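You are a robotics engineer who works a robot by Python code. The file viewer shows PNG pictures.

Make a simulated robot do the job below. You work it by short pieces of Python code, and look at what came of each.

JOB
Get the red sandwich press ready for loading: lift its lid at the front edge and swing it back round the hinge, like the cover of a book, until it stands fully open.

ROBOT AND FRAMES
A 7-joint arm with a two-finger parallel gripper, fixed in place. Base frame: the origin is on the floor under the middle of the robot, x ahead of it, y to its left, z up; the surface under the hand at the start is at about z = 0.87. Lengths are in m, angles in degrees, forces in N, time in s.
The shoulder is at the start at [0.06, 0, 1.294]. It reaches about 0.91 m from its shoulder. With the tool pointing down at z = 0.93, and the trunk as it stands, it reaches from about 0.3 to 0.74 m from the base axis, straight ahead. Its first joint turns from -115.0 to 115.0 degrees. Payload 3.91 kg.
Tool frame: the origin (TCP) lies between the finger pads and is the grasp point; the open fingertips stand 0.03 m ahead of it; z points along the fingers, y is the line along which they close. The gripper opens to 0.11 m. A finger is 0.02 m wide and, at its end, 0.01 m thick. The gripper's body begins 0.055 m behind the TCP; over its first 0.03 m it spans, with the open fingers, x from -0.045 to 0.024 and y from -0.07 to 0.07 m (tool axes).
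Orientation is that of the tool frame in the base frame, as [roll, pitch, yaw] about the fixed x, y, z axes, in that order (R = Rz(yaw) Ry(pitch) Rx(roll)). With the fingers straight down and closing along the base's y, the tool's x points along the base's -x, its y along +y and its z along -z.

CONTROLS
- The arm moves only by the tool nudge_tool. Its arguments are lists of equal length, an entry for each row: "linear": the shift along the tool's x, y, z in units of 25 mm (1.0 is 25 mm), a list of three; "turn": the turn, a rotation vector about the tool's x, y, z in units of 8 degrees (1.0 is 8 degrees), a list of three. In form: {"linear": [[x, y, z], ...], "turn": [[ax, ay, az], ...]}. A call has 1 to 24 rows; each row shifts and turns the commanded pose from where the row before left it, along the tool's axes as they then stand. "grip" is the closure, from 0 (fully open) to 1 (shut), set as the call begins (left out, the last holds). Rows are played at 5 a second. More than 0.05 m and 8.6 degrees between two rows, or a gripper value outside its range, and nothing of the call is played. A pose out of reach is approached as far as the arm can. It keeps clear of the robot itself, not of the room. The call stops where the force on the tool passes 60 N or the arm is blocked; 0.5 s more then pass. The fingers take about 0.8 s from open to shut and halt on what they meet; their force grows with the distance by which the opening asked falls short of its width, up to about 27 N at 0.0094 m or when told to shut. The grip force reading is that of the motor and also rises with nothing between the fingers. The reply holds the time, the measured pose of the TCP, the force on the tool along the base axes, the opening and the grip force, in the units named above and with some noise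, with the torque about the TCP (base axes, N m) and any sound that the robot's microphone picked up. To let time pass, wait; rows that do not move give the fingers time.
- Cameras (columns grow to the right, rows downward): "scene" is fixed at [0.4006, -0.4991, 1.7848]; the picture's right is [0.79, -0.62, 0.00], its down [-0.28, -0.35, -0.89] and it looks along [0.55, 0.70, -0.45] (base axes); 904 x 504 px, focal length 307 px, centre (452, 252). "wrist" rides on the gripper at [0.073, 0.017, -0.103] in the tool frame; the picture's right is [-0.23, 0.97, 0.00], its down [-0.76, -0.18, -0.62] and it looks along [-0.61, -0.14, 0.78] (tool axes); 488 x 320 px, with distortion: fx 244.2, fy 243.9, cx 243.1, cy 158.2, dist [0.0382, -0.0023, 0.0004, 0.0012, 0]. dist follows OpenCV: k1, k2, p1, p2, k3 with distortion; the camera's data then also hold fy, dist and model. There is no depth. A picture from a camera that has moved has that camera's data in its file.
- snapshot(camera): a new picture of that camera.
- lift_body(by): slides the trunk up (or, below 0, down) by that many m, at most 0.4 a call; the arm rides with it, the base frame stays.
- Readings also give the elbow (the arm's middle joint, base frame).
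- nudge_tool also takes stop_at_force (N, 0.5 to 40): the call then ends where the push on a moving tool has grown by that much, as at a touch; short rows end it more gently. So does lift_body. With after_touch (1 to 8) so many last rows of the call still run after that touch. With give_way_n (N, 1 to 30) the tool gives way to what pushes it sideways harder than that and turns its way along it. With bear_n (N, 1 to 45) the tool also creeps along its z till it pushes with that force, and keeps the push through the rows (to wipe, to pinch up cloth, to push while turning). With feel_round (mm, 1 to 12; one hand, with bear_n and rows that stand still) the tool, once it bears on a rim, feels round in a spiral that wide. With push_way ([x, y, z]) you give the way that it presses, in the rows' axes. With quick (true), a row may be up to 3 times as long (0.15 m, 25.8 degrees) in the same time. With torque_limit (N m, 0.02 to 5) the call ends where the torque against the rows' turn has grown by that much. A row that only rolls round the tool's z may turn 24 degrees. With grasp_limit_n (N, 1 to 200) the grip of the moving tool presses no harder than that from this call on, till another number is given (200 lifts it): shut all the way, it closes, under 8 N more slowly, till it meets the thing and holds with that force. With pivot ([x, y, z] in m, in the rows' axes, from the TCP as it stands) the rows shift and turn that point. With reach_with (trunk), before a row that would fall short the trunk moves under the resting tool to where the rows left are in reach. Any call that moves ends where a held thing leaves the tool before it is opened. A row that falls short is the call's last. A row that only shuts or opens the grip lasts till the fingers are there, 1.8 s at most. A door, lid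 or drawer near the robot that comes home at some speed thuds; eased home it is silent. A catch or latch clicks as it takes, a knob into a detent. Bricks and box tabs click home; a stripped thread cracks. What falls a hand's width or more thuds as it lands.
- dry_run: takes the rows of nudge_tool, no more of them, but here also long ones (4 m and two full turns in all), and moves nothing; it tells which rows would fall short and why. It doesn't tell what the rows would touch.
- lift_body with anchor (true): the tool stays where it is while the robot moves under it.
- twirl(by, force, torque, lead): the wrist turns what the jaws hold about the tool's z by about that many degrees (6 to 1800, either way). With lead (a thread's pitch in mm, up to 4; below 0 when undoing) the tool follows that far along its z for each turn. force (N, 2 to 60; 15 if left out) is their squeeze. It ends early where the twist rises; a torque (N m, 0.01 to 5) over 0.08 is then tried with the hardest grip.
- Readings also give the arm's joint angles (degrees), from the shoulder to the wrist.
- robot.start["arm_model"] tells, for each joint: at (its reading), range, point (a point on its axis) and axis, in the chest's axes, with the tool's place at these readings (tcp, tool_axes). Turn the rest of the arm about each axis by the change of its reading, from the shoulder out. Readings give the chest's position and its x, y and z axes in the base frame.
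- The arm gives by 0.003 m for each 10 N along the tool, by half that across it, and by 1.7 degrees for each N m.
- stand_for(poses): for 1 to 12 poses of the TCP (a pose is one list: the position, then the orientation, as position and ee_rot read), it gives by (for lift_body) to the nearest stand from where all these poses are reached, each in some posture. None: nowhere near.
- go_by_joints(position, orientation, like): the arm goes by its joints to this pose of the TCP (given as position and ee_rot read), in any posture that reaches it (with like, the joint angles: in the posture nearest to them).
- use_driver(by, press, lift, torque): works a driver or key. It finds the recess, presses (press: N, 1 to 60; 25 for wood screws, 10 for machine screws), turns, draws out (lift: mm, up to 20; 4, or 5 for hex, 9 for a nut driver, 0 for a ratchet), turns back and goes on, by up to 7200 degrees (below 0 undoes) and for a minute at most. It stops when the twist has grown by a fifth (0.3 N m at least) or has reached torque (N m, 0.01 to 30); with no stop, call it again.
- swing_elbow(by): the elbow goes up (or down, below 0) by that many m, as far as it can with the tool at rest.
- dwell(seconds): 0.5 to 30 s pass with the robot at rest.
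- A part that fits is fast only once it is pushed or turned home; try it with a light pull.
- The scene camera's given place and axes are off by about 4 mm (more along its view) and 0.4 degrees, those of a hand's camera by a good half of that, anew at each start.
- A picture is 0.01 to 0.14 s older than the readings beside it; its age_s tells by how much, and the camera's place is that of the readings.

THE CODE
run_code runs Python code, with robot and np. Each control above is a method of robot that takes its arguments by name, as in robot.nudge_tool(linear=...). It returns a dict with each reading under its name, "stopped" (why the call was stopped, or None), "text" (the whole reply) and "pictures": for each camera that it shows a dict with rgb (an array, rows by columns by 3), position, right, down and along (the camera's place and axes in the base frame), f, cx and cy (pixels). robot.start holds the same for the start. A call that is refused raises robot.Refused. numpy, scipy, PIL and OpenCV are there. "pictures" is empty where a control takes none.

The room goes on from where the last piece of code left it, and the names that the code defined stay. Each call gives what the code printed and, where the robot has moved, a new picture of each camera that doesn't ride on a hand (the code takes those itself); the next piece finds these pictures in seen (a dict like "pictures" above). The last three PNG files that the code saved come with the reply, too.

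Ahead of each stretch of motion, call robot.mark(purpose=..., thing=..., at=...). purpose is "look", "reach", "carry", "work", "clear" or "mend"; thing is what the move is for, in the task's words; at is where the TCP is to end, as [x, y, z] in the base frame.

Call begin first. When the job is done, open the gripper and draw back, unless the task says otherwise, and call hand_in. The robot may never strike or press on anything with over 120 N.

Request:
begin()

```text
The code runs in /workdir/runs/start0.
time_s: 0.0
position: [0.1572, 0.4448, 1.3684]
ee_rot: [-179.9, 0.1, 180.0]
contact_force: [-0.6, 1.1, 0.1]
ft_torque: [0.03, -0.01, 0.0]
gripper_width: 0.11
grip_force: 0.0
joint angles: [-72.6, 17.3, 6.7, 94.3, -2.2, 68.5, 79.8]
elbow: [0.1004, 0.1468, 1.6537]
trunk travel left (down, up): [-0.879, 0.111]
chest position: [-0.0003, 0.0002, 1.2942]
chest axes: [[1.0, -0.0002, -0.0001], [0.0002, 1.0, -0.0001], [0.0001, 0.0001, 1.0]]
at 0 s; pictures: scene
```

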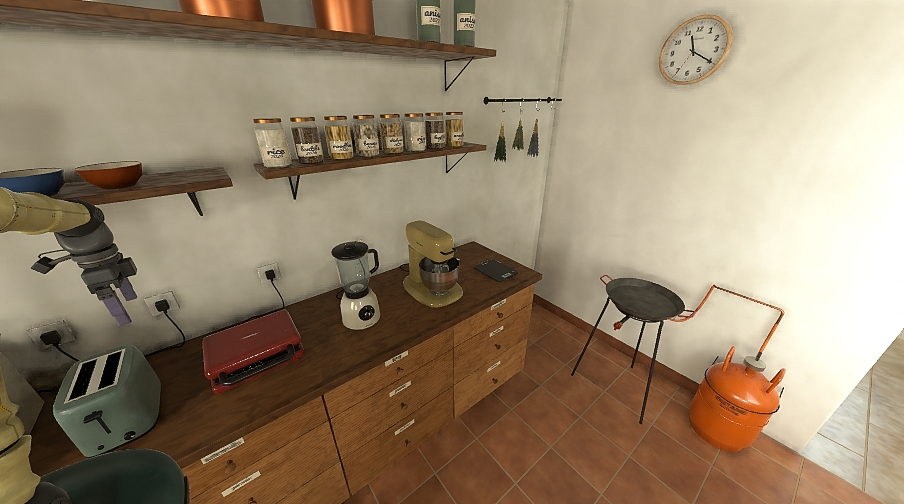

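```python
from PIL import Image
import cv2
print(robot.start.keys())
print(robot.start['arm_model'])
s=robot.start['pictures']['scene']
print({k:v for k,v in s.items() if k!='rgb'})
im=Image.fromarray(s['rgb'])
im.crop((180,280,330,410)).resize((1200,1040),Image.LANCZOS).save('crop.png')
w=robot.snapshot(camera='wrist')
print(w['text'])
wp=w['pictures']['wrist']
print({k:v for k,v in wp.items() if k!='rgb'})
Image.fromarray(wp['rgb']).resize((976,640),Image.LANCZOS).save('w0.png')
```

```text
dict_keys(['stopped', 'text', 'time_s', 'position', 'ee_rot', 'contact_force', 'ft_torque', 'gripper_width', 'grip_force', 'joint angles', 'elbow', 'trunk travel left (down, up)', 'chest position', 'chest axes', 'pictures', 'arm_model'])
{'at': [-72.56, 17.31, 6.74, 94.32, -2.16, 68.5, 79.8], 'range': [[-112.0, 112.0], [-18.0, 155.0], [-147.0, 147.0], [2.0, 147.0], [-164.0, 164.0], [-115.0, 115.0], [-172.0, 172.0]], 'point': [[0.0599, -0.0001, -0.0998], [0.0599, -0.0002, 0.0002], [0.0703, 0.0329, 0.1115], [0.1009, 0.1453, 0.3601], [0.1212, 0.2499, 0.3584], [0.1561, 0.4438, 0.2808], [0.1561, 0.4439, 0.2108]], 'axis': [[0.0001, 0.0001, -1.0], [-0.954, 0.2997, -0.0001], [0.0891, 0.2837, 0.9548], [-0.981, 0.1906, 0.0349], [0.1649, 0.9157, -0.3664], [-0.9842, 0.1772, -0.0001], [0.0002, 0.0002, -1.0]], 'slides': [False, False, False, False, False, False, False], 'tcp': [0.1562, 0.4439, 0.0758], 'tool_axes': [[-1.0, 0.0002, -0.0002], [0.0002, 1.0, 0.0002], [0.0002, 0.0002, -1.0]]}
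{'position': array([ 0.4006, -0.4991,  1.7848]), 'right': array([ 0.7872, -0.6167,  0.    ]), 'down': array([-0.2769, -0.3534, -0.8936]), 'along': array([ 0.5511,  0.7034, -0.449 ]), 'f': 306.7, 'cx': 452.0, 'cy': 252.0, 'age_s': 0.044}
taken
{'position': array([0.0851, 0.4606, 1.4729]), 'right': array([ 0.2258,  0.9742, -0.0015]), 'down': array([ 0.762 , -0.1757,  0.6234]), 'along': array([ 0.607 , -0.1419, -0.7819]), 'f': 244.2, 'cx': 243.1, 'cy': 158.2, 'fy': 243.9, 'dist': array([ 0.0382, -0.0023,  0.0004,  0.0012,  0.    ]), 'model': 'radial', 'age_s': 0.029}
at 0 s; pictures: crop.png, w0.png
```

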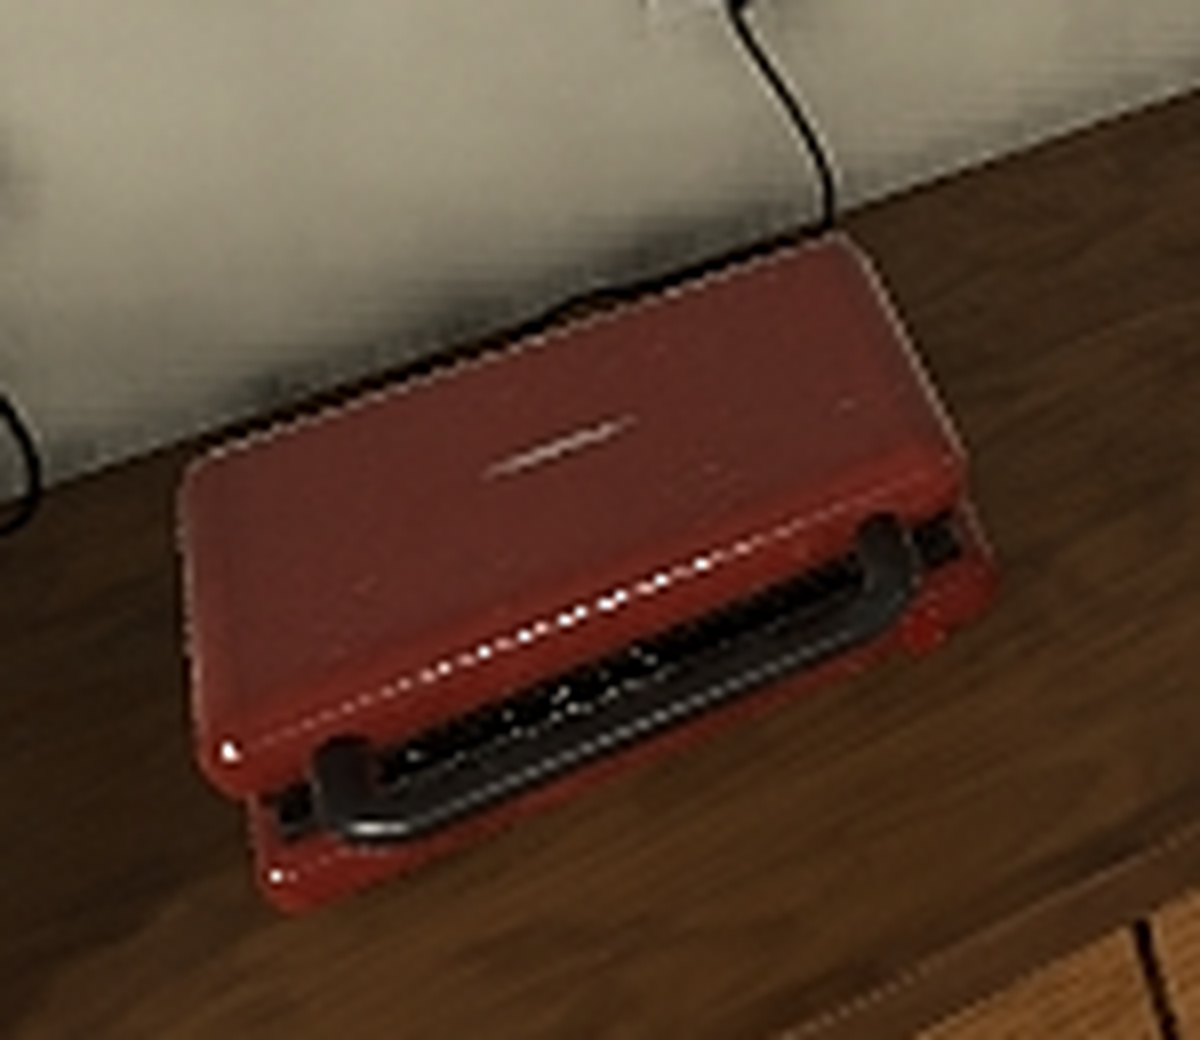

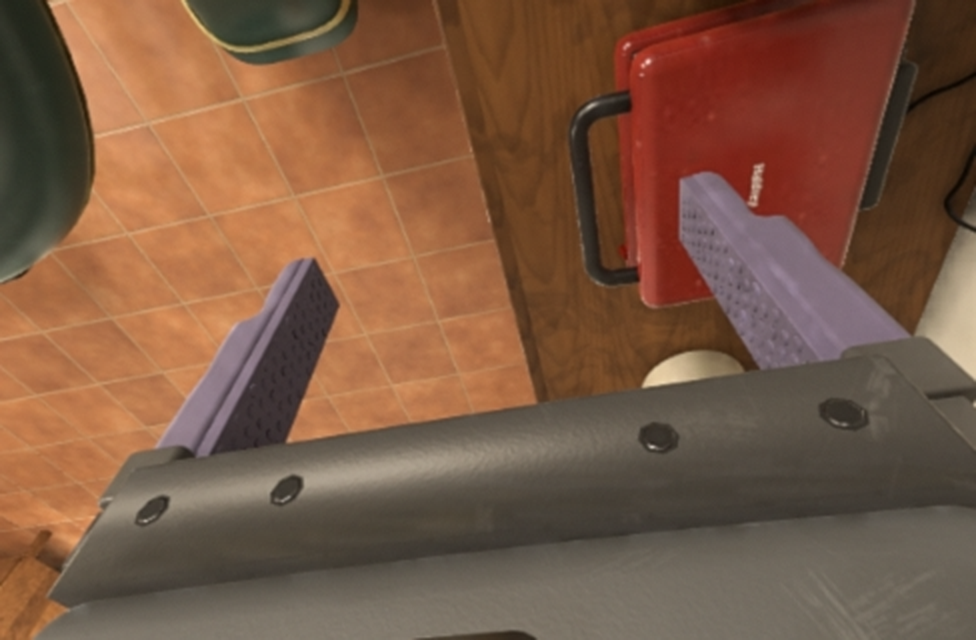

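```python
from scipy.spatial.transform import Rotation as Rot
def ray(c,u,v):
    if 'dist' in c:
        K=np.array([[c['f'],0,c['cx']],[0,c['fy'],c['cy']],[0,0,1]])
        x,y=cv2.undistortPoints(np.array([[[u,v]]],float),K,np.array(c['dist']))[0,0]
    else:
        x=(u-c['cx'])/c['f'];y=(v-c['cy'])/c['f']
    d=c['along']+x*c['right']+y*c['down']
    return np.array(c['position']),d/np.linalg.norm(d)
def proj(c,P):
    P=np.atleast_2d(P)-c['position']
    q=np.stack([P@c['right'],P@c['down'],P@c['along']],1)
    K=np.array([[c['f'],0,c['cx']],[0,c.get('fy',c['f']),c['cy']],[0,0,1]])
    return cv2.projectPoints(q,np.zeros(3),np.zeros(3),K,np.array(c.get('dist',np.zeros(5))))[0][:,0]
def onz(c,u,v,z):
    o,d=ray(c,u,v);return o+d*(z-o[2])/d[2]
def tri(*obs):
    A=np.zeros((3,3));b=np.zeros(3);rs=[ray(*o) for o in obs]
    for o,d in rs:
        M=np.eye(3)-np.outer(d,d);A+=M;b+=M@o
    P=np.linalg.solve(A,b)
    return P,[np.linalg.norm(np.cross(P-o,d)) for o,d in rs]
def crop(c,box,k,name,pts=None):
    im=np.array(Image.fromarray(c['rgb']).crop(box).resize(((box[2]-box[0])*k,(box[3]-box[1])*k),Image.BICUBIC))
    im=(255*(im/255.)**0.7).astype(np.uint8)
    if pts is not None:
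        for u,v in proj(c,np.array(pts,float)):
            cv2.circle(im,(int((u-box[0]+.5)*k),int((v-box[1]+.5)*k)),2,(0,255,0),-1)
    Image.fromarray(im).save(name)
np.set_printoptions(precision=4,suppress=True)
crop(wp,(270,0,488,170),6,'w0c.png')
crop(s,(190,295,320,405),10,'s0c.png')
for p in [(181,466),(322,393),(453,324),(542,275),(473,242),(330,290),(180,343)]:
    print(p,onz(s,*p,0.87))
```

```text
(181, 466) [0.1126 0.3553 0.87  ]
(322, 393) [0.4965 0.3545 0.87  ]
(453, 324) [1.0792 0.3597 0.87  ]
(542, 275) [1.7503 0.3801 0.87  ]
(473, 242) [1.7384 0.9666 0.87  ]
(330, 290) [0.7335 0.9799 0.87  ]
(180, 343) [0.107  0.9682 0.87  ]
at 0 s; pictures: w0c.png, s0c.png
```

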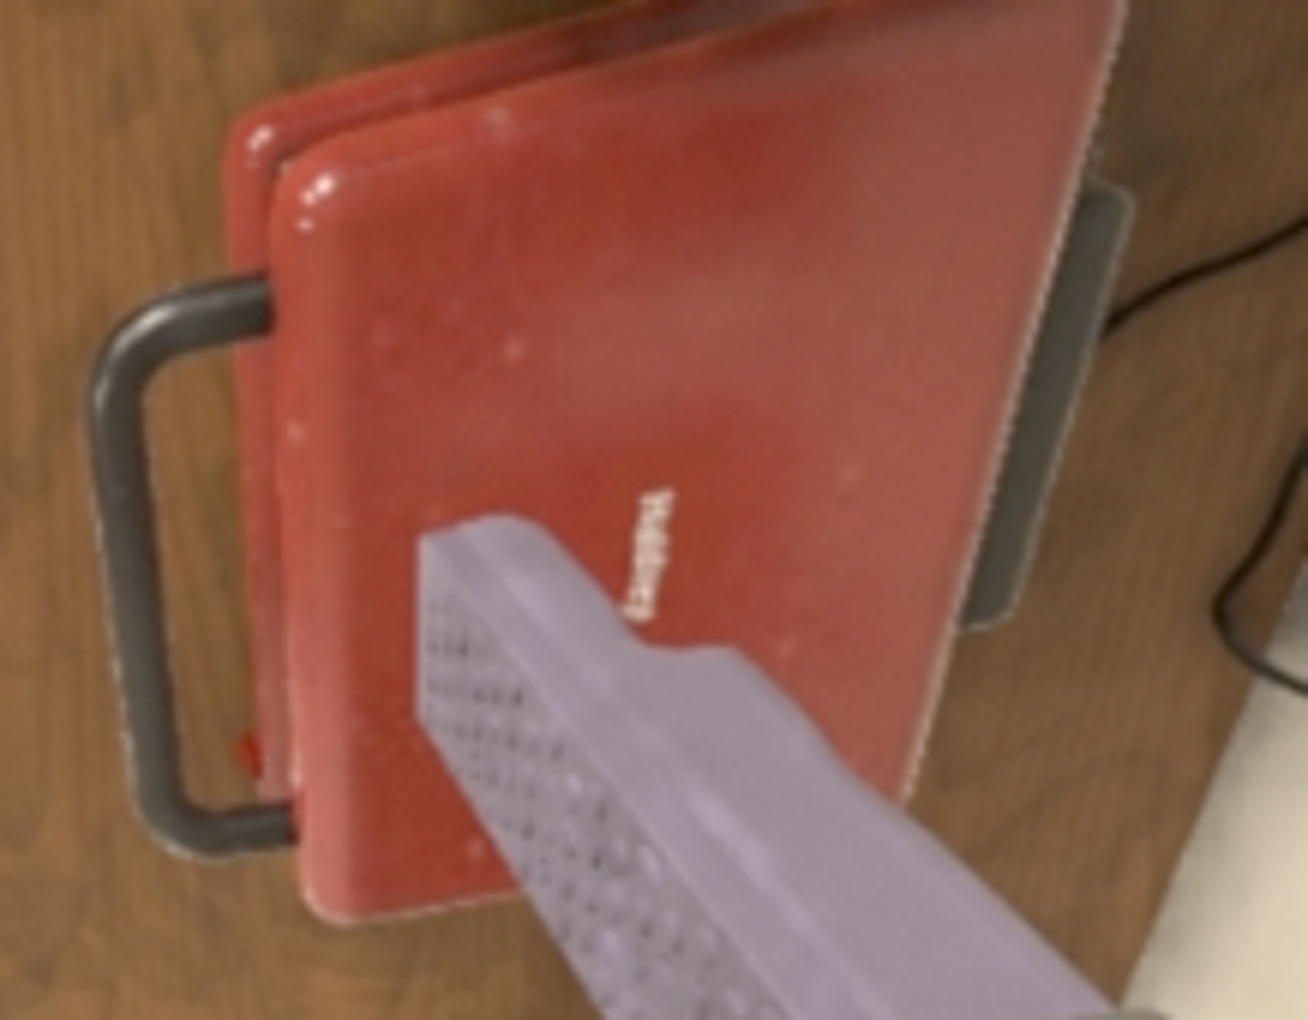

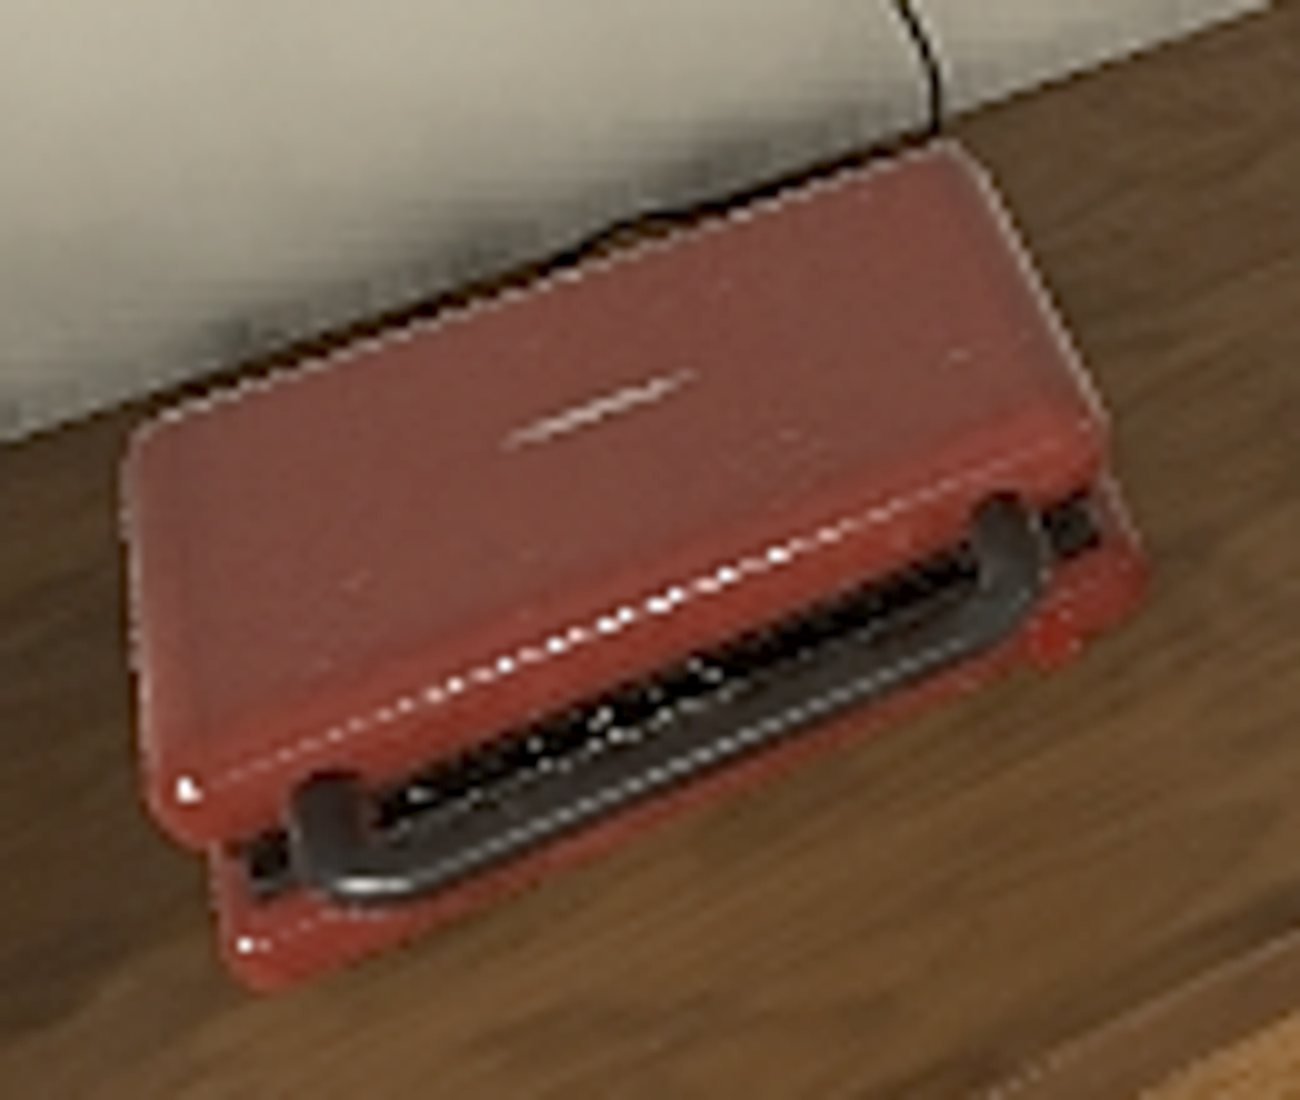

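```python
def S(u,v): return (s,190+u/10-.5,295+v/10-.5)
def W(u,v): return (wp,270+u/6-.5,v/6-.5)
for n,a,b in [('logo L',S(505,443),W(657,490)),('logo R',S(695,372),W(637,620)),
 ('handle root L',S(328,795),W(272,303)),('handle root R',S(1003,512),W(298,822)),
 ('corner L',S(345,872),W(135,335)),('corner R',S(1015,600),W(175,828)),
 ('lamp',S(1053,643),W(248,753)),('lid FL',S(185,790),W(315,190)),('lid FR',S(1085,435),W(325,900)),
 ('spot',S(960,355),W(475,848)),('spot2',S(355,583),W(513,348)),('base FL',S(245,945),W(258,140))]:
    P,e=tri(a,b);print(n,P,np.round(e,4))
for z in (0.95,0.97,0.99):
    print(z)
    for p in [(118,420),(157,780),(1132,205),(1015,615),(1125,10),(905,800),(272,250),(300,880)]:
        print('  ',p,onz(*W(*p),z))
    for p in [(150,420),(930,145),(450,845),(950,620)]:
        print(' s',p,onz(*S(*p),z))
for p in [(217,0),(268,200),(488,112),(458,165)]: print(onz(wp,*p,0.87))
```

```text
logo L [0.3238 0.6776 0.9881] [0.0064 0.0064]
logo R [0.3821 0.6839 0.9795] [0.001 0.001]
handle root L [0.2491 0.5669 0.9502] [0.0034 0.0034]
handle root R [0.4608 0.5681 0.9516] [0.0032 0.0032]
corner L [0.2497 0.5222 0.9518] [0.0018 0.0018]
corner R [0.4532 0.518  0.9508] [0.0028 0.0028]
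lamp [0.4632 0.5607 0.8888] [0.003 0.003]
lid FL [0.2144 0.578  0.966 ] [0.0029 0.0029]
lid FR [0.4943 0.5751 0.9654] [0.0029 0.0029]
spot [0.4661 0.629  0.9835] [0.0033 0.0033]
spot2 [0.2706 0.6336 0.9815] [0.0036 0.0036]
base FL [0.2115 0.5753 0.8971] [0.0035 0.0035]
0.95
   (118, 420) [0.2791 0.5146 0.95  ]
   (157, 780) [0.4311 0.5143 0.95  ]
   (1132, 205) [0.2879 0.8305 0.95  ]
   (1015, 615) [0.4316 0.8329 0.95  ]
   (1125, 10) [0.2304 0.8121 0.95  ]
   (905, 800) [0.511  0.8115 0.95  ]
   (272, 250) [0.236  0.5692 0.95  ]
   (300, 880) [0.4966 0.57   0.95  ]
 s (150, 420) [0.2079 0.8262 0.95  ]
 s (930, 145) [0.4883 0.829  0.95  ]
 s (450, 845) [0.2764 0.5145 0.95  ]
 s (950, 620) [0.4303 0.52   0.95  ]
0.97
   (118, 420) [0.2717 0.5125 0.97  ]
   (157, 780) [0.4179 0.5122 0.97  ]
   (1132, 205) [0.2801 0.8164 0.97  ]
   (1015, 615) [0.4183 0.8187 0.97  ]
   (1125, 10) [0.2249 0.7986 0.97  ]
   (905, 800) [0.4947 0.7981 0.97  ]
   (272, 250) [0.2302 0.565  0.97  ]
   (300, 880) [0.4809 0.5658 0.97  ]
 s (150, 420) [0.2126 0.7945 0.97  ]
 s (930, 145) [0.4862 0.7972 0.97  ]
 s (450, 845) [0.2794 0.4902 0.97  ]
 s (950, 620) [0.4296 0.4956 0.97  ]
0.99
   (118, 420) [0.2643 0.5105 0.99  ]
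   (157, 780) [0.4046 0.5102 0.99  ]
   (1132, 205) [0.2724 0.8022 0.99  ]
   (1015, 615) [0.4051 0.8044 0.99  ]
   (1125, 10) [0.2193 0.7852 0.99  ]
   (905, 800) [0.4785 0.7847 0.99  ]
   (272, 250) [0.2244 0.5609 0.99  ]
   (300, 880) [0.4651 0.5616 0.99  ]
 s (150, 420) [0.2172 0.7627 0.99  ]
 s (930, 145) [0.4841 0.7654 0.99  ]
 s (450, 845) [0.2824 0.4659 0.99  ]
 s (950, 620) [0.4289 0.4711 0.99  ]
[0.1341 0.3928 0.87  ]
[0.7638 0.3956 0.87  ]
[0.5457 1.0191 0.87  ]
[0.7304 1.0001 0.87  ]
at 0 s; pictures: none, as the robot has not moved
```

```python
def ony(c,u,v,y):
    o,d=ray(c,u,v);return o+d*(y-o[1])/d[1]
for y in (0.98,1.01):
    a=ony(s,224,167,y);print('shelf1 back',a,'front',onz(s,232,181,a[2]))
    a=ony(s,254,164,y);print('shelf2 back',a,'front',onz(s,267,172,a[2]))
    print('brackets',ony(s,201,215,y),ony(s,295,199,y),'socket',ony(s,268,272,y),ony(s,161,303,y))
print('toaster',onz(s,158,420,0.87),onz(s,160,380,0.95))
def Rp(p,yaw=0):
    p=np.radians(p);z=np.array([0,np.cos(p),-np.sin(p)]);x=np.array([-1.,0,0]);y=np.cross(z,x)
    return Rot.from_euler('z',yaw,degrees=True).as_matrix()@np.stack([x,y,z],1)
def eul(R): return Rot.from_matrix(R).as_euler('xyz',degrees=True)
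for p in (0,15,25,35,45):
    out=[]
    for y in np.arange(0.80,0.91,0.01):
        r=robot.stand_for(poses=[[0.285,float(y),1.23]+eul(Rp(p)).tolist()])
        out.append((round(y,2),r.get('by')))
    print(p,out)
print(r['text'])
crop(s,(0,140,400,504),3,'s1.png')
```

```text
shelf1 back [0.4507 0.98   1.5484] front [0.4499 0.6994 1.5484]
shelf2 back [0.551 0.98  1.548] front [0.5635 0.7815 1.548 ]
brackets [0.33   0.98   1.3813] [0.669  0.98   1.3814] socket [0.4862 0.98   1.0705] [0.1097 0.98   1.066 ]
shelf1 back [0.4517 1.01   1.5436] front [0.4509 0.7237 1.5436]
shelf2 back [0.5541 1.01   1.5432] front [0.5668 0.8075 1.5432]
brackets [0.3285 1.01   1.3731] [0.6744 1.01   1.3732] socket [0.4879 1.01   1.056 ] [0.1038 1.01   1.0515]
toaster [0.0544 0.5741 0.87  ] [0.0818 0.6618 0.95  ]
0 [(np.float64(0.8), 0.0), (np.float64(0.81), 0.0), (np.float64(0.82), 0.0), (np.float64(0.83), 0.0), (np.float64(0.84), None), (np.float64(0.85), None), (np.float64(0.86), None), (np.float64(0.87), None), (np.float64(0.88), None), (np.float64(0.89), None), (np.float64(0.9), None)]
15 [(np.float64(0.8), 0.0), (np.float64(0.81), 0.0), (np.float64(0.82), 0.0), (np.float64(0.83), None), (np.float64(0.84), None), (np.float64(0.85), None), (np.float64(0.86), None), (np.float64(0.87), None), (np.float64(0.88), None), (np.float64(0.89), None), (np.float64(0.9), None)]
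25 [(np.float64(0.8), 0.0), (np.float64(0.81), 0.0), (np.float64(0.82), None), (np.float64(0.83), None), (np.float64(0.84), None), (np.float64(0.85), None), (np.float64(0.86), None), (np.float64(0.87), None), (np.float64(0.88), None), (np.float64(0.89), None), (np.float64(0.9), None)]
35 [(np.float64(0.8), None), (np.float64(0.81), None), (np.float64(0.82), None), (np.float64(0.83), None), (np.float64(0.84), None), (np.float64(0.85), None), (np.float64(0.86), None), (np.float64(0.87), None), (np.float64(0.88), None), (np.float64(0.89), None), (np.float64(0.9), None)]
45 [(np.float64(0.8), None), (np.float64(0.81), None), (np.float64(0.82), None), (np.float64(0.83), None), (np.float64(0.84), None), (np.float64(0.85), None), (np.float64(0.86), None), (np.float64(0.87), None), (np.float64(0.88), None), (np.float64(0.89), None), (np.float64(0.9), None)]
by: None
at 0 s; pictures: scene, s1.png
```

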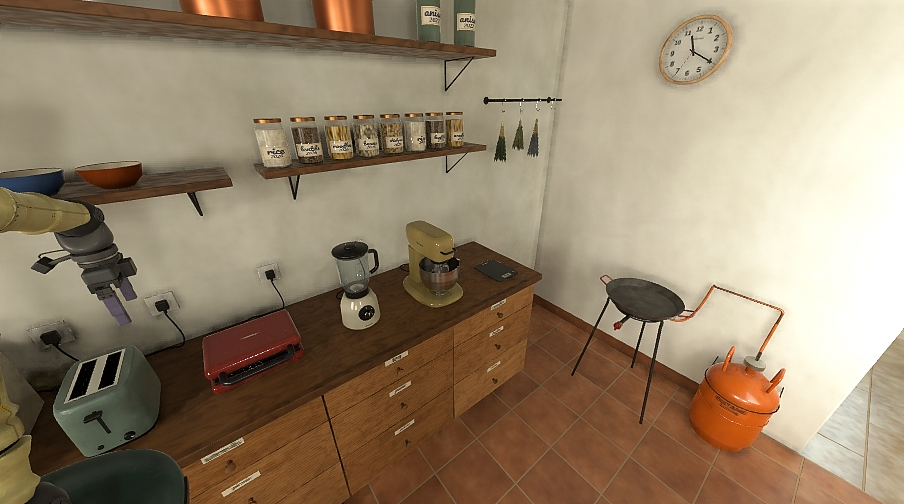

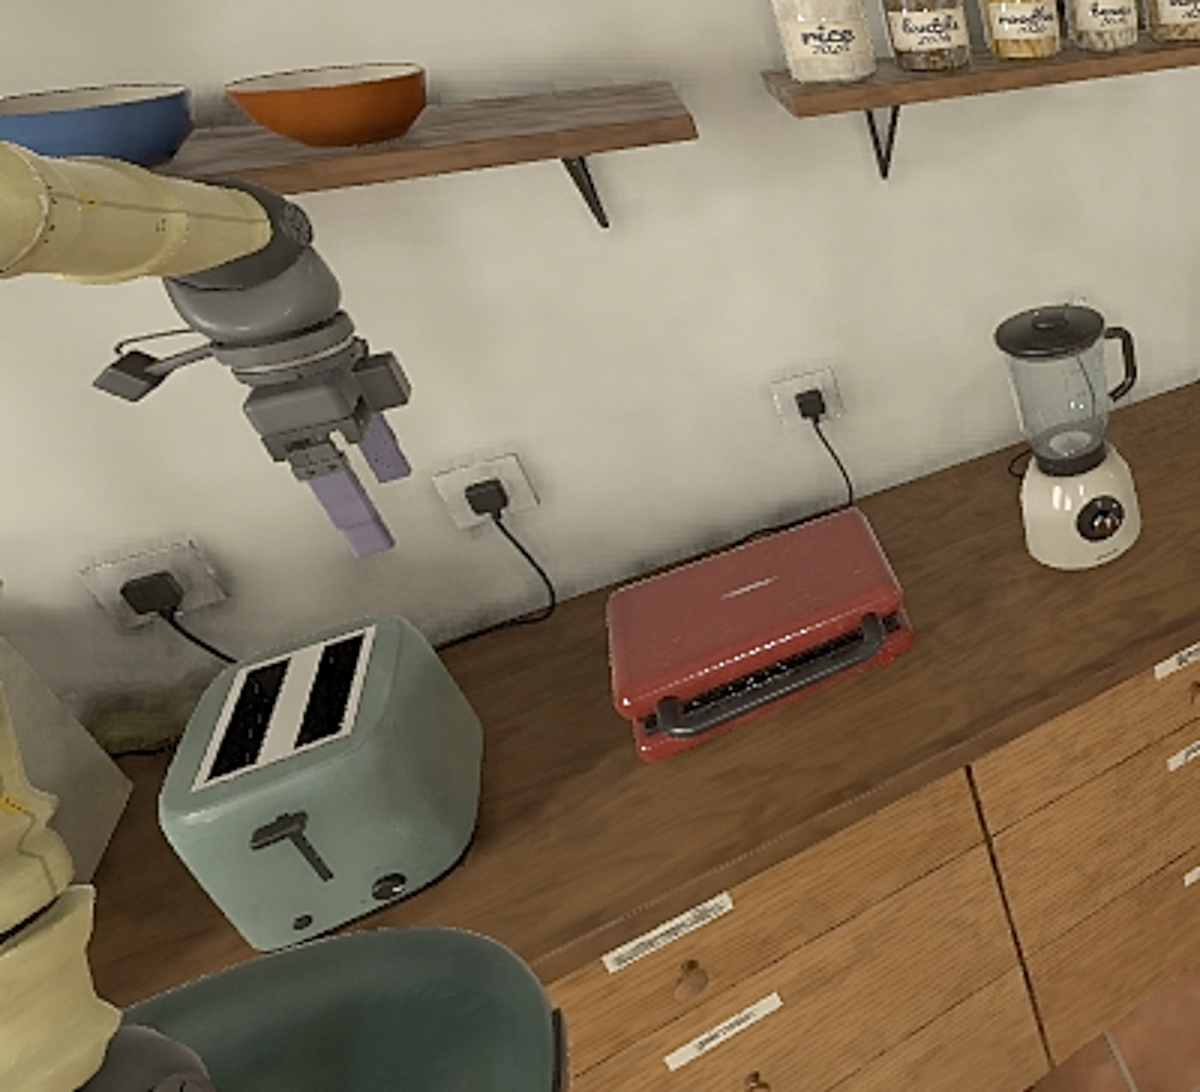

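```python
def rows(P0,R0,poses):
    L=[];T=[]
    for P,R in poses:
        L.append((R0.T@(np.array(P)-P0)/0.025).tolist())
        T.append((Rot.from_matrix(R0.T@R).as_rotvec(degrees=True)/8).tolist())
        P0,R0=np.array(P),R
    return dict(linear=L,turn=T)
def pose(r): return np.array(r['position']),Rot.from_euler('xyz',r['ee_rot'],degrees=True).as_matrix()
P0,R0=pose(robot.start)
H=np.array([0.81,0.94]);B=np.array([0.516,0.951])
def bar(th,x=0.285,H=H,B=B):
    t=np.radians(th);d=B-H
    return np.array([x,H[0]+d[0]*np.cos(t)+d[1]*np.sin(t),H[1]-d[0]*np.sin(t)+d[1]*np.cos(t)])
for p0,p1 in [(45,20),(35,10),(30,30)]:
    ths=np.arange(0,116,5)
    ps=[]
    for th in ths:
        R=Rp(np.interp(th,[0,60,100],[p0,p0,p1]));ps.append((bar(th)-0.012*R[:,2],R))
    r=robot.dry_run(**rows(P0,R0,ps));print(p0,p1,r['text'])
    print([ (int(t),p[0].round(3).tolist()) for t,p in zip(ths,ps)][-7:])
am=robot.start['arm_model']
def fk(q):
    T=np.eye(4);pts=[]
    for i in range(7):
        a=np.array(am['axis'][i]);a/=np.linalg.norm(a);p=np.array(am['point'][i])
        pts.append((T@np.r_[p,1])[:3])
        M=np.eye(4);M[:3,:3]=Rot.from_rotvec(a*np.radians(q[i]-am['at'][i])).as_matrix();M[:3,3]=p-M[:3,:3]@p
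        T=T@M
    return (T@np.r_[am['tcp'],1])[:3],T[:3,:3]@np.array(am['tool_axes']).T,pts
for q4 in (2,5,10,15,20,25,30,40):
    q=list(am['at']);q[3]=q4;_,_,pts=fk(q);print(q4,np.linalg.norm(pts[5]-pts[1]))
```

```text
45 20 would fall short: row 22, 23, 24 (row 22: the arm is stretched; short by 0.026 m and 0.0 degrees; no clear posture reaches the last pose from here; with reach_with the robot looks for a place from which the rows are in reach)
[(85, [0.285, 0.785, 1.24]), (90, [0.285, 0.81, 1.239]), (95, [0.285, 0.836, 1.237]), (100, [0.285, 0.861, 1.232]), (105, [0.285, 0.885, 1.225]), (110, [0.285, 0.91, 1.217]), (115, [0.285, 0.933, 1.206])]
35 10 would fall short: row 22, 23, 24 (row 22: the arm is stretched; short by 0.016 m and 0.0 degrees; no clear posture reaches the last pose from here; with reach_with the robot looks for a place from which the rows are in reach)
[(85, [0.285, 0.784, 1.238]), (90, [0.285, 0.809, 1.237]), (95, [0.285, 0.835, 1.235]), (100, [0.285, 0.86, 1.23]), (105, [0.285, 0.885, 1.223]), (110, [0.285, 0.909, 1.215]), (115, [0.285, 0.932, 1.204])]
30 30 would fall short: row 21, 22, 23, 24 (row 21: the arm is stretched; short by 0.019 m and 0.0 degrees; no clear posture reaches the last pose from here; with reach_with the robot looks for a place from which the rows are in reach)
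[(85, [0.285, 0.785, 1.24]), (90, [0.285, 0.811, 1.24]), (95, [0.285, 0.836, 1.238]), (100, [0.285, 0.861, 1.234]), (105, [0.285, 0.886, 1.227]), (110, [0.285, 0.91, 1.219]), (115, [0.285, 0.934, 1.208])]
2 0.7012578244939877
5 0.7026665778959763
10 0.7039567733556376
15 0.703922831764345
20 0.7025648200325988
25 0.6998854156323909
30 0.6958899034229591
40 0.6839846920174976
at 0 s; pictures: scene
```

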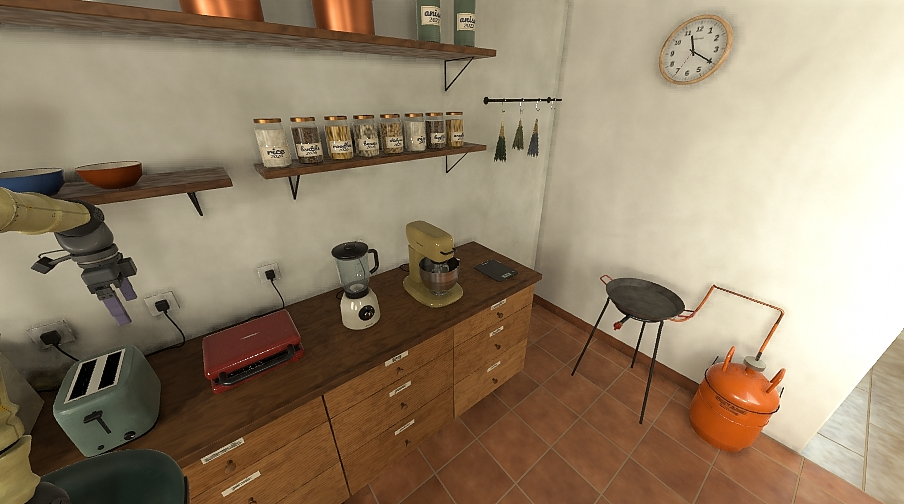

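```python
from scipy.spatial.transform import Slerp
def line(P0,R0,P1,R1,n,ease=True):
    sl=Slerp([0,1],Rot.from_matrix([R0,R1]));out=[]
    for i in range(1,n+1):
        t=i/n
        if ease: t=0.5*t+0.5*(3*t*t-2*t**3)
        out.append((P0+(P1-P0)*t,sl(min(t,1)).as_matrix()))
    return out
Rg=Rp(40)
pre=bar(0,0.288)-0.075*Rg[:,2]
rw=rows(P0,R0,line(P0,R0,pre,Rg,12))
d=robot.dry_run(**rw);print(d['text'])
if 'would fall short' not in d['text']:
    robot.mark(purpose='reach',thing='lid of the red sandwich press',at=pre.tolist())
    r=robot.nudge_tool(**rw,grip=0.55);print(r['text'])
    Pc,Rc=pre,Rg
    w1=robot.snapshot(camera='wrist')['pictures']['wrist']
    crop(w1,(0,0,488,320),3,'w1.png',[bar(0,x) for x in np.arange(0.27,0.44,0.02)])
```

```text
every row is in reach
time_s: 2.9
position: [0.2872, 0.4583, 0.9996]
ee_rot: [129.8, 0.0, -179.8]
contact_force: [0.3, 0.4, -0.1]
ft_torque: [0.01, 0.03, 0.01]
gripper_width: 0.0495
grip_force: 0.0
joint angles: [-24.4, 69.9, 34.1, 121.9, -17.4, -37.8, 45.5]
elbow: [0.3921, 0.1744, 1.3998]
joints allow a turn about the tool's z of: [180.0, -330.0]
trunk travel left (down, up): [-0.879, 0.111]
chest position: [-0.0002, 0.0001, 1.294]
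chest axes: [[1.0, -0.0002, -0.0001], [0.0002, 1.0, 0.0], [0.0001, 0.0, 1.0]]
at 3 s; pictures: scene, w1.png
```

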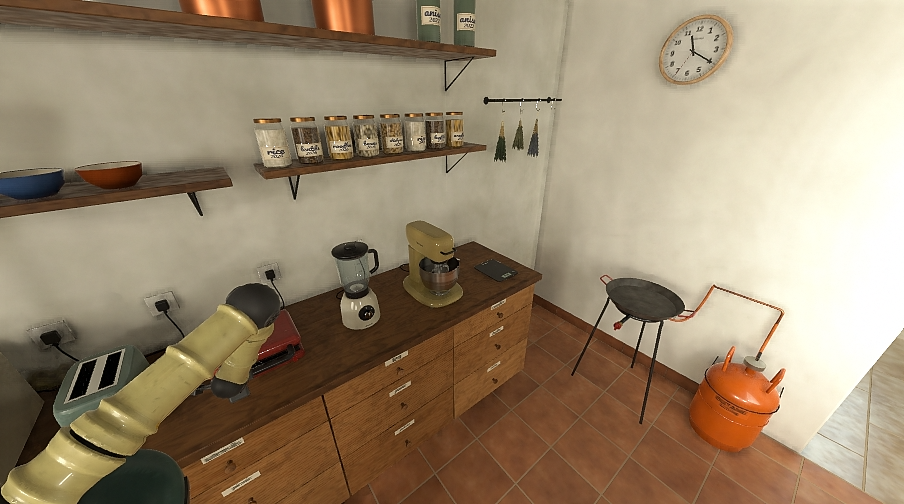

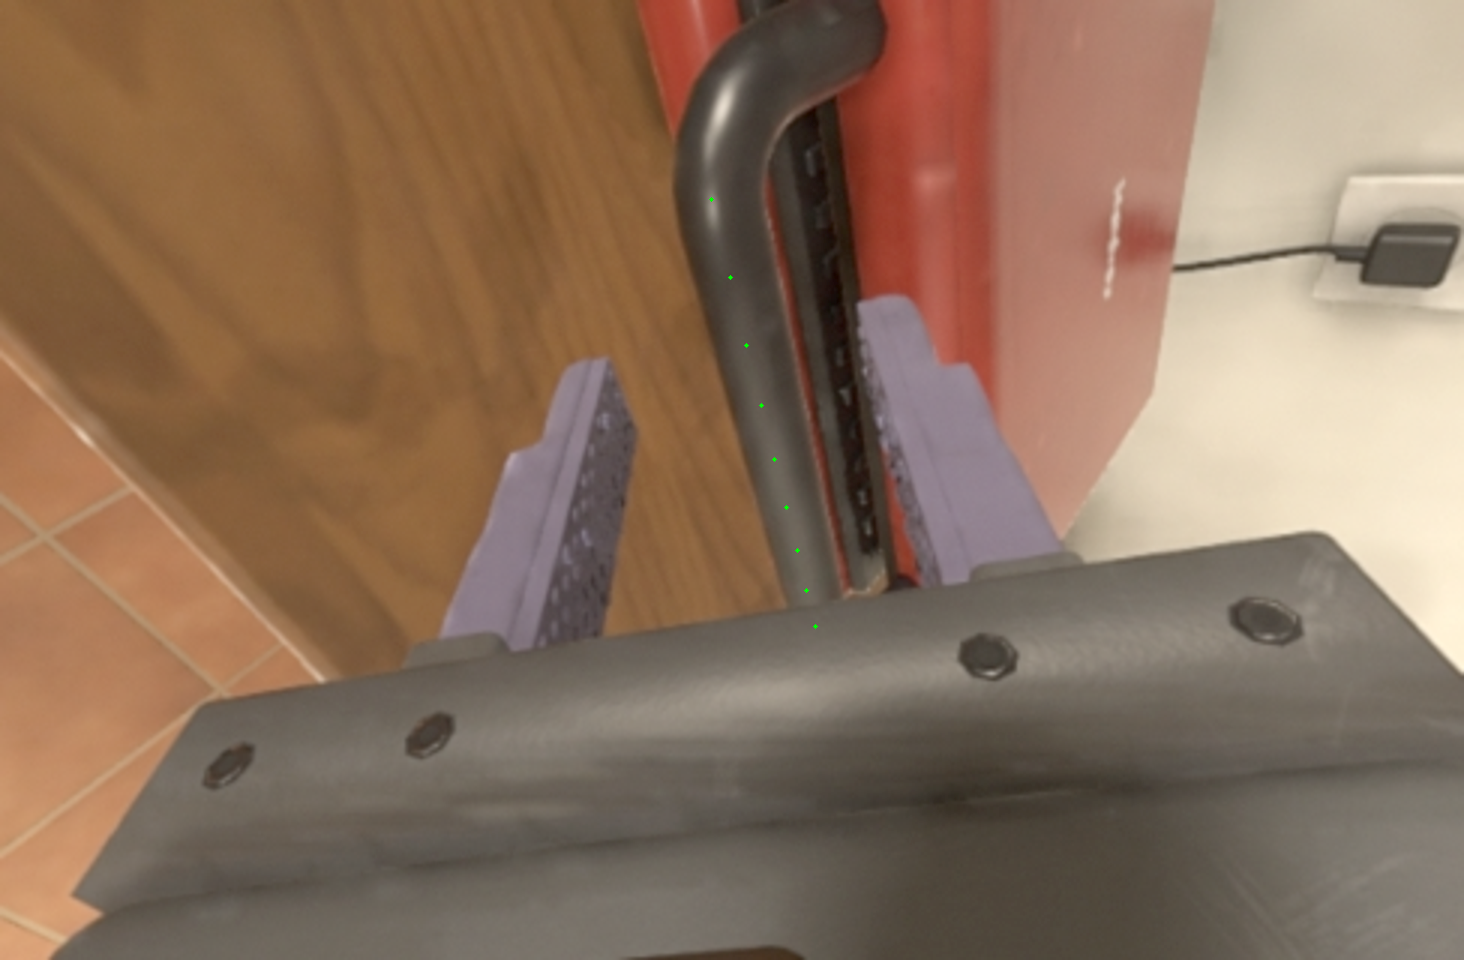

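```python
def W1(u,v): return (w1,u/3-.5,v/3-.5)
def plane(a,b):
    o,d1=ray(*a);_,d2=ray(*b);n=np.cross(d1,d2);n/=np.linalg.norm(n);return n,n@o
pl=[plane(W1(739,280),W1(813,590)),plane(W(118,420),W(157,780))]
for x in (0.285,0.35,0.42):
    A=np.array([p[0][1:] for p in pl]);b=np.array([p[1]-p[0][0]*x for p in pl]);yz=np.linalg.solve(A,b);print(x,yz)
    P=np.r_[x,yz]
    print(' radius',[abs(n@P-c) for n,c in (plane(W1(697,280),W1(787,590)),plane(W1(781,280),W1(840,590)))])
print(tri(W1(1121,180),W(657,490)),tri(W1(1107,297),W(637,620)),tri(W1(850,28),W(272,303)),tri(W1(740,95),W(135,335)))
print('socket',tri(W1(1410,255),(s,270,274.3)))
print('counter edge',[onz(*W1(*p),0.87) for p in [(0,352),(325,681)]])
print('lid rear',[onz(*W1(*p),0.98) for p in [(1215,0),(1155,380)]],[onz(*W(*p),0.975) for p in [(1125,10),(905,800)]])
```

```text
0.285 [0.514  0.9559]
 radius [np.float64(0.010107812725169918), np.float64(0.010254247561294116)]
0.35 [0.5138 0.9562]
 radius [np.float64(0.00928457598869259), np.float64(0.00960448519190904)]
0.42 [0.5136 0.9564]
 radius [np.float64(0.008398013349409261), np.float64(0.008904741101802172)]
(array([0.3287, 0.6804, 0.9916]), [np.float64(0.00031339265947535324), np.float64(0.00031339265947548714)]) (array([0.3754, 0.6793, 0.9914]), [np.float64(0.0004149309187804757), np.float64(0.0004149309187804181)]) (array([0.2485, 0.5662, 0.9611]), [np.float64(0.00041245069805015487), np.float64(0.00041245069805018175)]) (array([0.249 , 0.5219, 0.9611]), [np.float64(0.0004723990251603475), np.float64(0.0004723990251603166)])
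socket (array([0.4871, 0.9598, 1.0693]), [np.float64(0.0037541650512592124), np.float64(0.003754165051259213)])
counter edge [array([0.2546, 0.3909, 0.87  ]), array([0.3679, 0.3915, 0.87  ])]
lid rear [array([0.3052, 0.8194, 0.98  ]), array([0.506 , 0.8213, 0.98  ])] [array([0.2235, 0.7952, 0.975 ]), array([0.4907, 0.7947, 0.975 ])]
at 3 s; pictures: none, as the robot has not moved
```

```python
B=np.array([0.514,0.957]);H=np.array([0.802,0.937]);X=0.286
g=bar(0,X,H,B)-0.008*Rg[:,2]
robot.mark(purpose='reach',thing='handle at the front edge of the lid',at=g.tolist())
r=robot.nudge_tool(**rows(Pc,Rc,line(Pc,Rc,g,Rg,5)));print(r['text']);Pc,Rc=g,Rg
if r['stopped'] is None and np.linalg.norm(r['contact_force'])<4:
    r=robot.nudge_tool(linear=[[0,0,0]],turn=[[0,0,0]],grip=1.0,grasp_limit_n=12);print(r['text'])
w2=robot.snapshot(camera='wrist')['pictures']['wrist']
crop(w2,(0,0,488,320),3,'w2.png',[bar(0,x,H,B) for x in np.arange(0.27,0.44,0.02)])
```

```text
time_s: 4.4
position: [0.2847, 0.5079, 0.9632]
ee_rot: [129.9, 0.0, -179.9]
contact_force: [-0.1, 0.2, 0.6]
ft_torque: [0.02, 0.01, 0.04]
gripper_width: 0.0495
grip_force: 0.1
joint angles: [-30.1, 75.9, 33.9, 111.4, -15.4, -35.1, 45.4]
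elbow: [0.3812, 0.212, 1.3599]
joints allow a turn about the tool's z of: [160.0, -320.0]
trunk travel left (down, up): [-0.879, 0.111]
chest position: [-0.0003, 0.0001, 1.294]
chest axes: [[1.0, -0.0002, -0.0001], [0.0002, 1.0, -0.0001], [0.0001, 0.0001, 1.0]]
time_s: 6.2
position: [0.2846, 0.5062, 0.9618]
ee_rot: [130.4, 0.1, -179.9]
contact_force: [-0.8, -4.0, -0.7]
mean force: [-0.11, -1.39, -0.42]
ft_torque: [0.01, -0.03, 0.05]
gripper_width: 0.0219
grip_force: 11.0
joint angles: [-30.2, 75.8, 33.7, 111.4, -15.2, -34.7, 45.3]
elbow: [0.3812, 0.212, 1.3599]
joints allow a turn about the tool's z of: [160.0, -320.0]
trunk travel left (down, up): [-0.879, 0.111]
chest position: [-0.0001, 0.0001, 1.294]
chest axes: [[1.0, -0.0002, -0.0003], [0.0002, 1.0, 0.0], [0.0003, 0.0, 1.0]]
at 6 s; pictures: scene, w2.png
```

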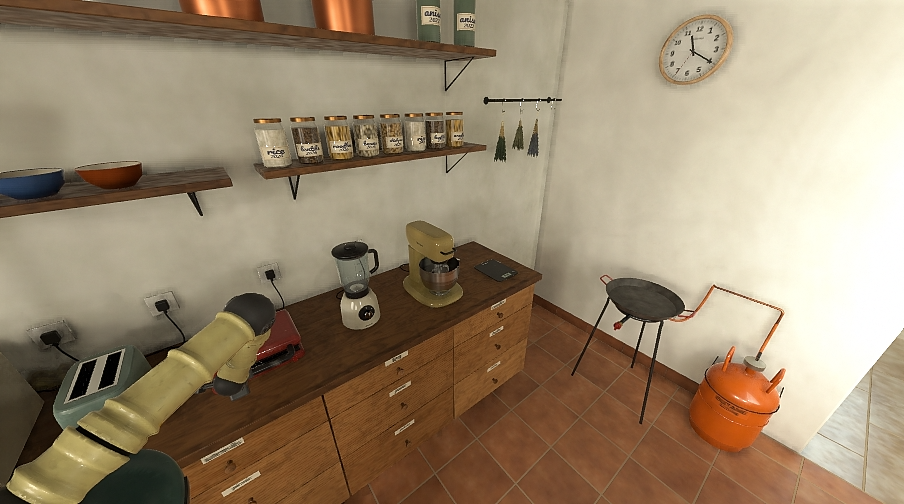

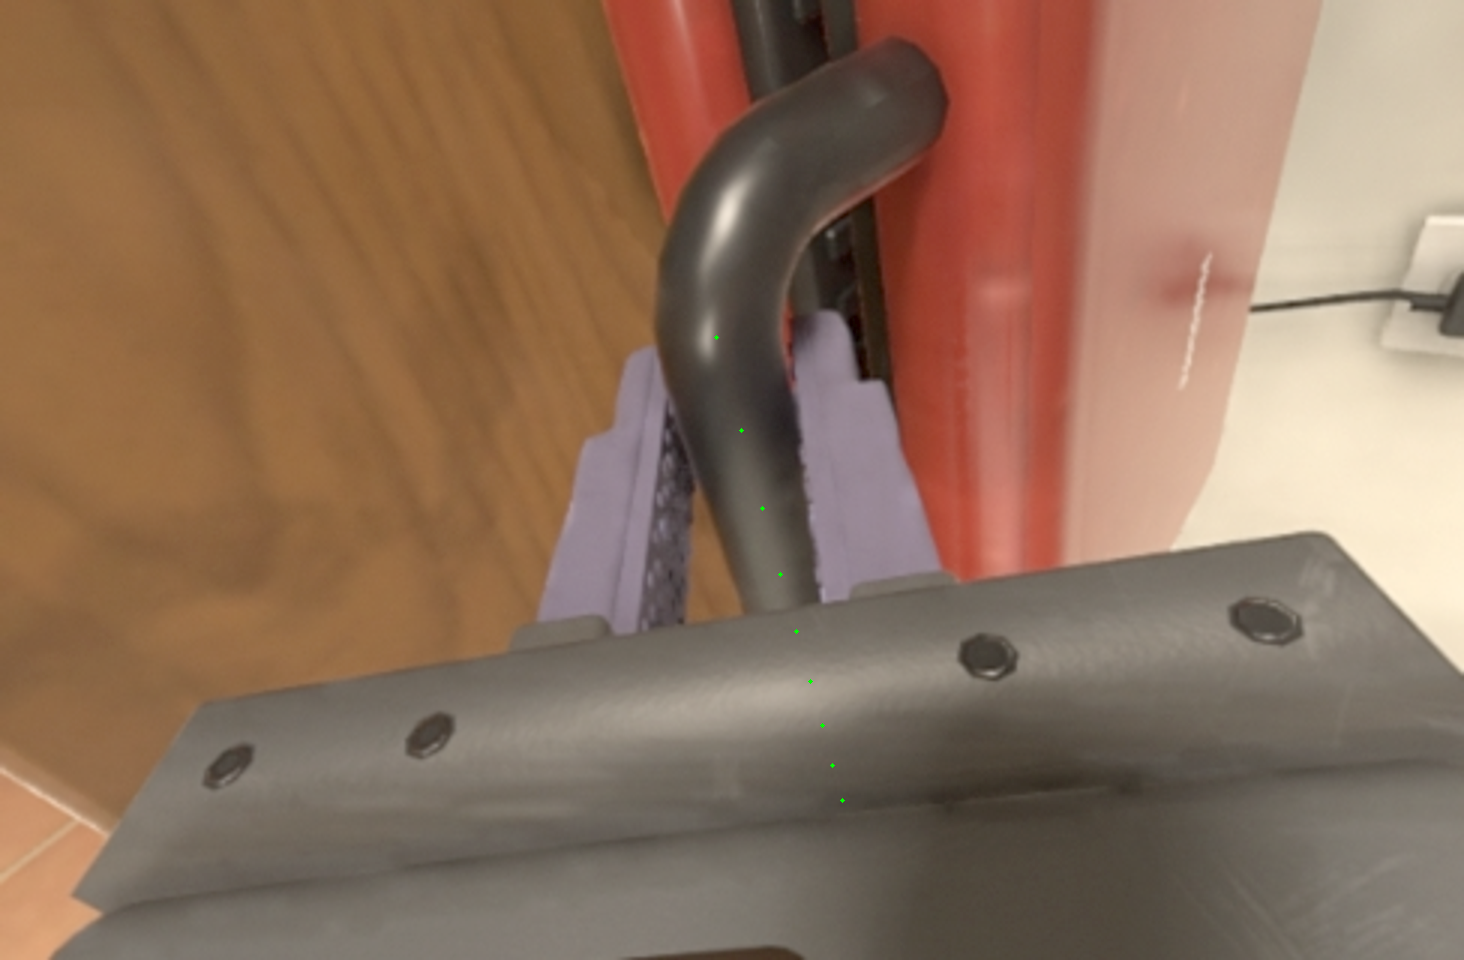

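```python
def ease(n): 
    t=np.arange(1,n+1)/n;return 0.4*t+0.6*(3*t*t-2*t**3)
ps=[]
for t in ease(13):
    R=Rp(40);ps.append((bar(45*t,X,H,B)-0.008*R[:,2],R))
robot.mark(purpose='work',thing='lid of the red sandwich press',at=ps[-1][0].tolist())
r=robot.nudge_tool(**rows(Pc,Rc,ps));print(r['text']);Pc,Rc=ps[-1];print(Pc)
w3=robot.snapshot(camera='wrist')['pictures']['wrist']
crop(w3,(0,0,488,320),3,'w3.png',[bar(45,x,H,B) for x in np.arange(0.27,0.44,0.02)])
s3=robot.snapshot(camera='scene')['pictures']['scene']
crop(s3,(170,250,330,410),7,'s3.png',[bar(45,x,H,B) for x in np.arange(0.27,0.44,0.02)])
```

```text
time_s: 9.2
position: [0.2852, 0.6025, 1.1624]
ee_rot: [130.4, 0.0, -179.9]
contact_force: [-0.7, -5.6, 2.3]
ft_torque: [-0.11, 0.06, -0.02]
gripper_width: 0.0219
grip_force: 11.1
joint angles: [-38.4, 52.0, 37.1, 102.2, 1.8, -10.6, 50.1]
elbow: [0.3, 0.2195, 1.5091]
joints allow a turn about the tool's z of: [230.0, -360.0]
trunk travel left (down, up): [-0.879, 0.111]
chest position: [-0.0008, -0.0014, 1.2926]
chest axes: [[1.0, -0.0002, 0.0], [0.0002, 1.0, 0.0008], [0.0, -0.0008, 1.0]]
[0.286  0.6064 1.1599]
at 9 s; pictures: scene, w3.png, s3.png
```

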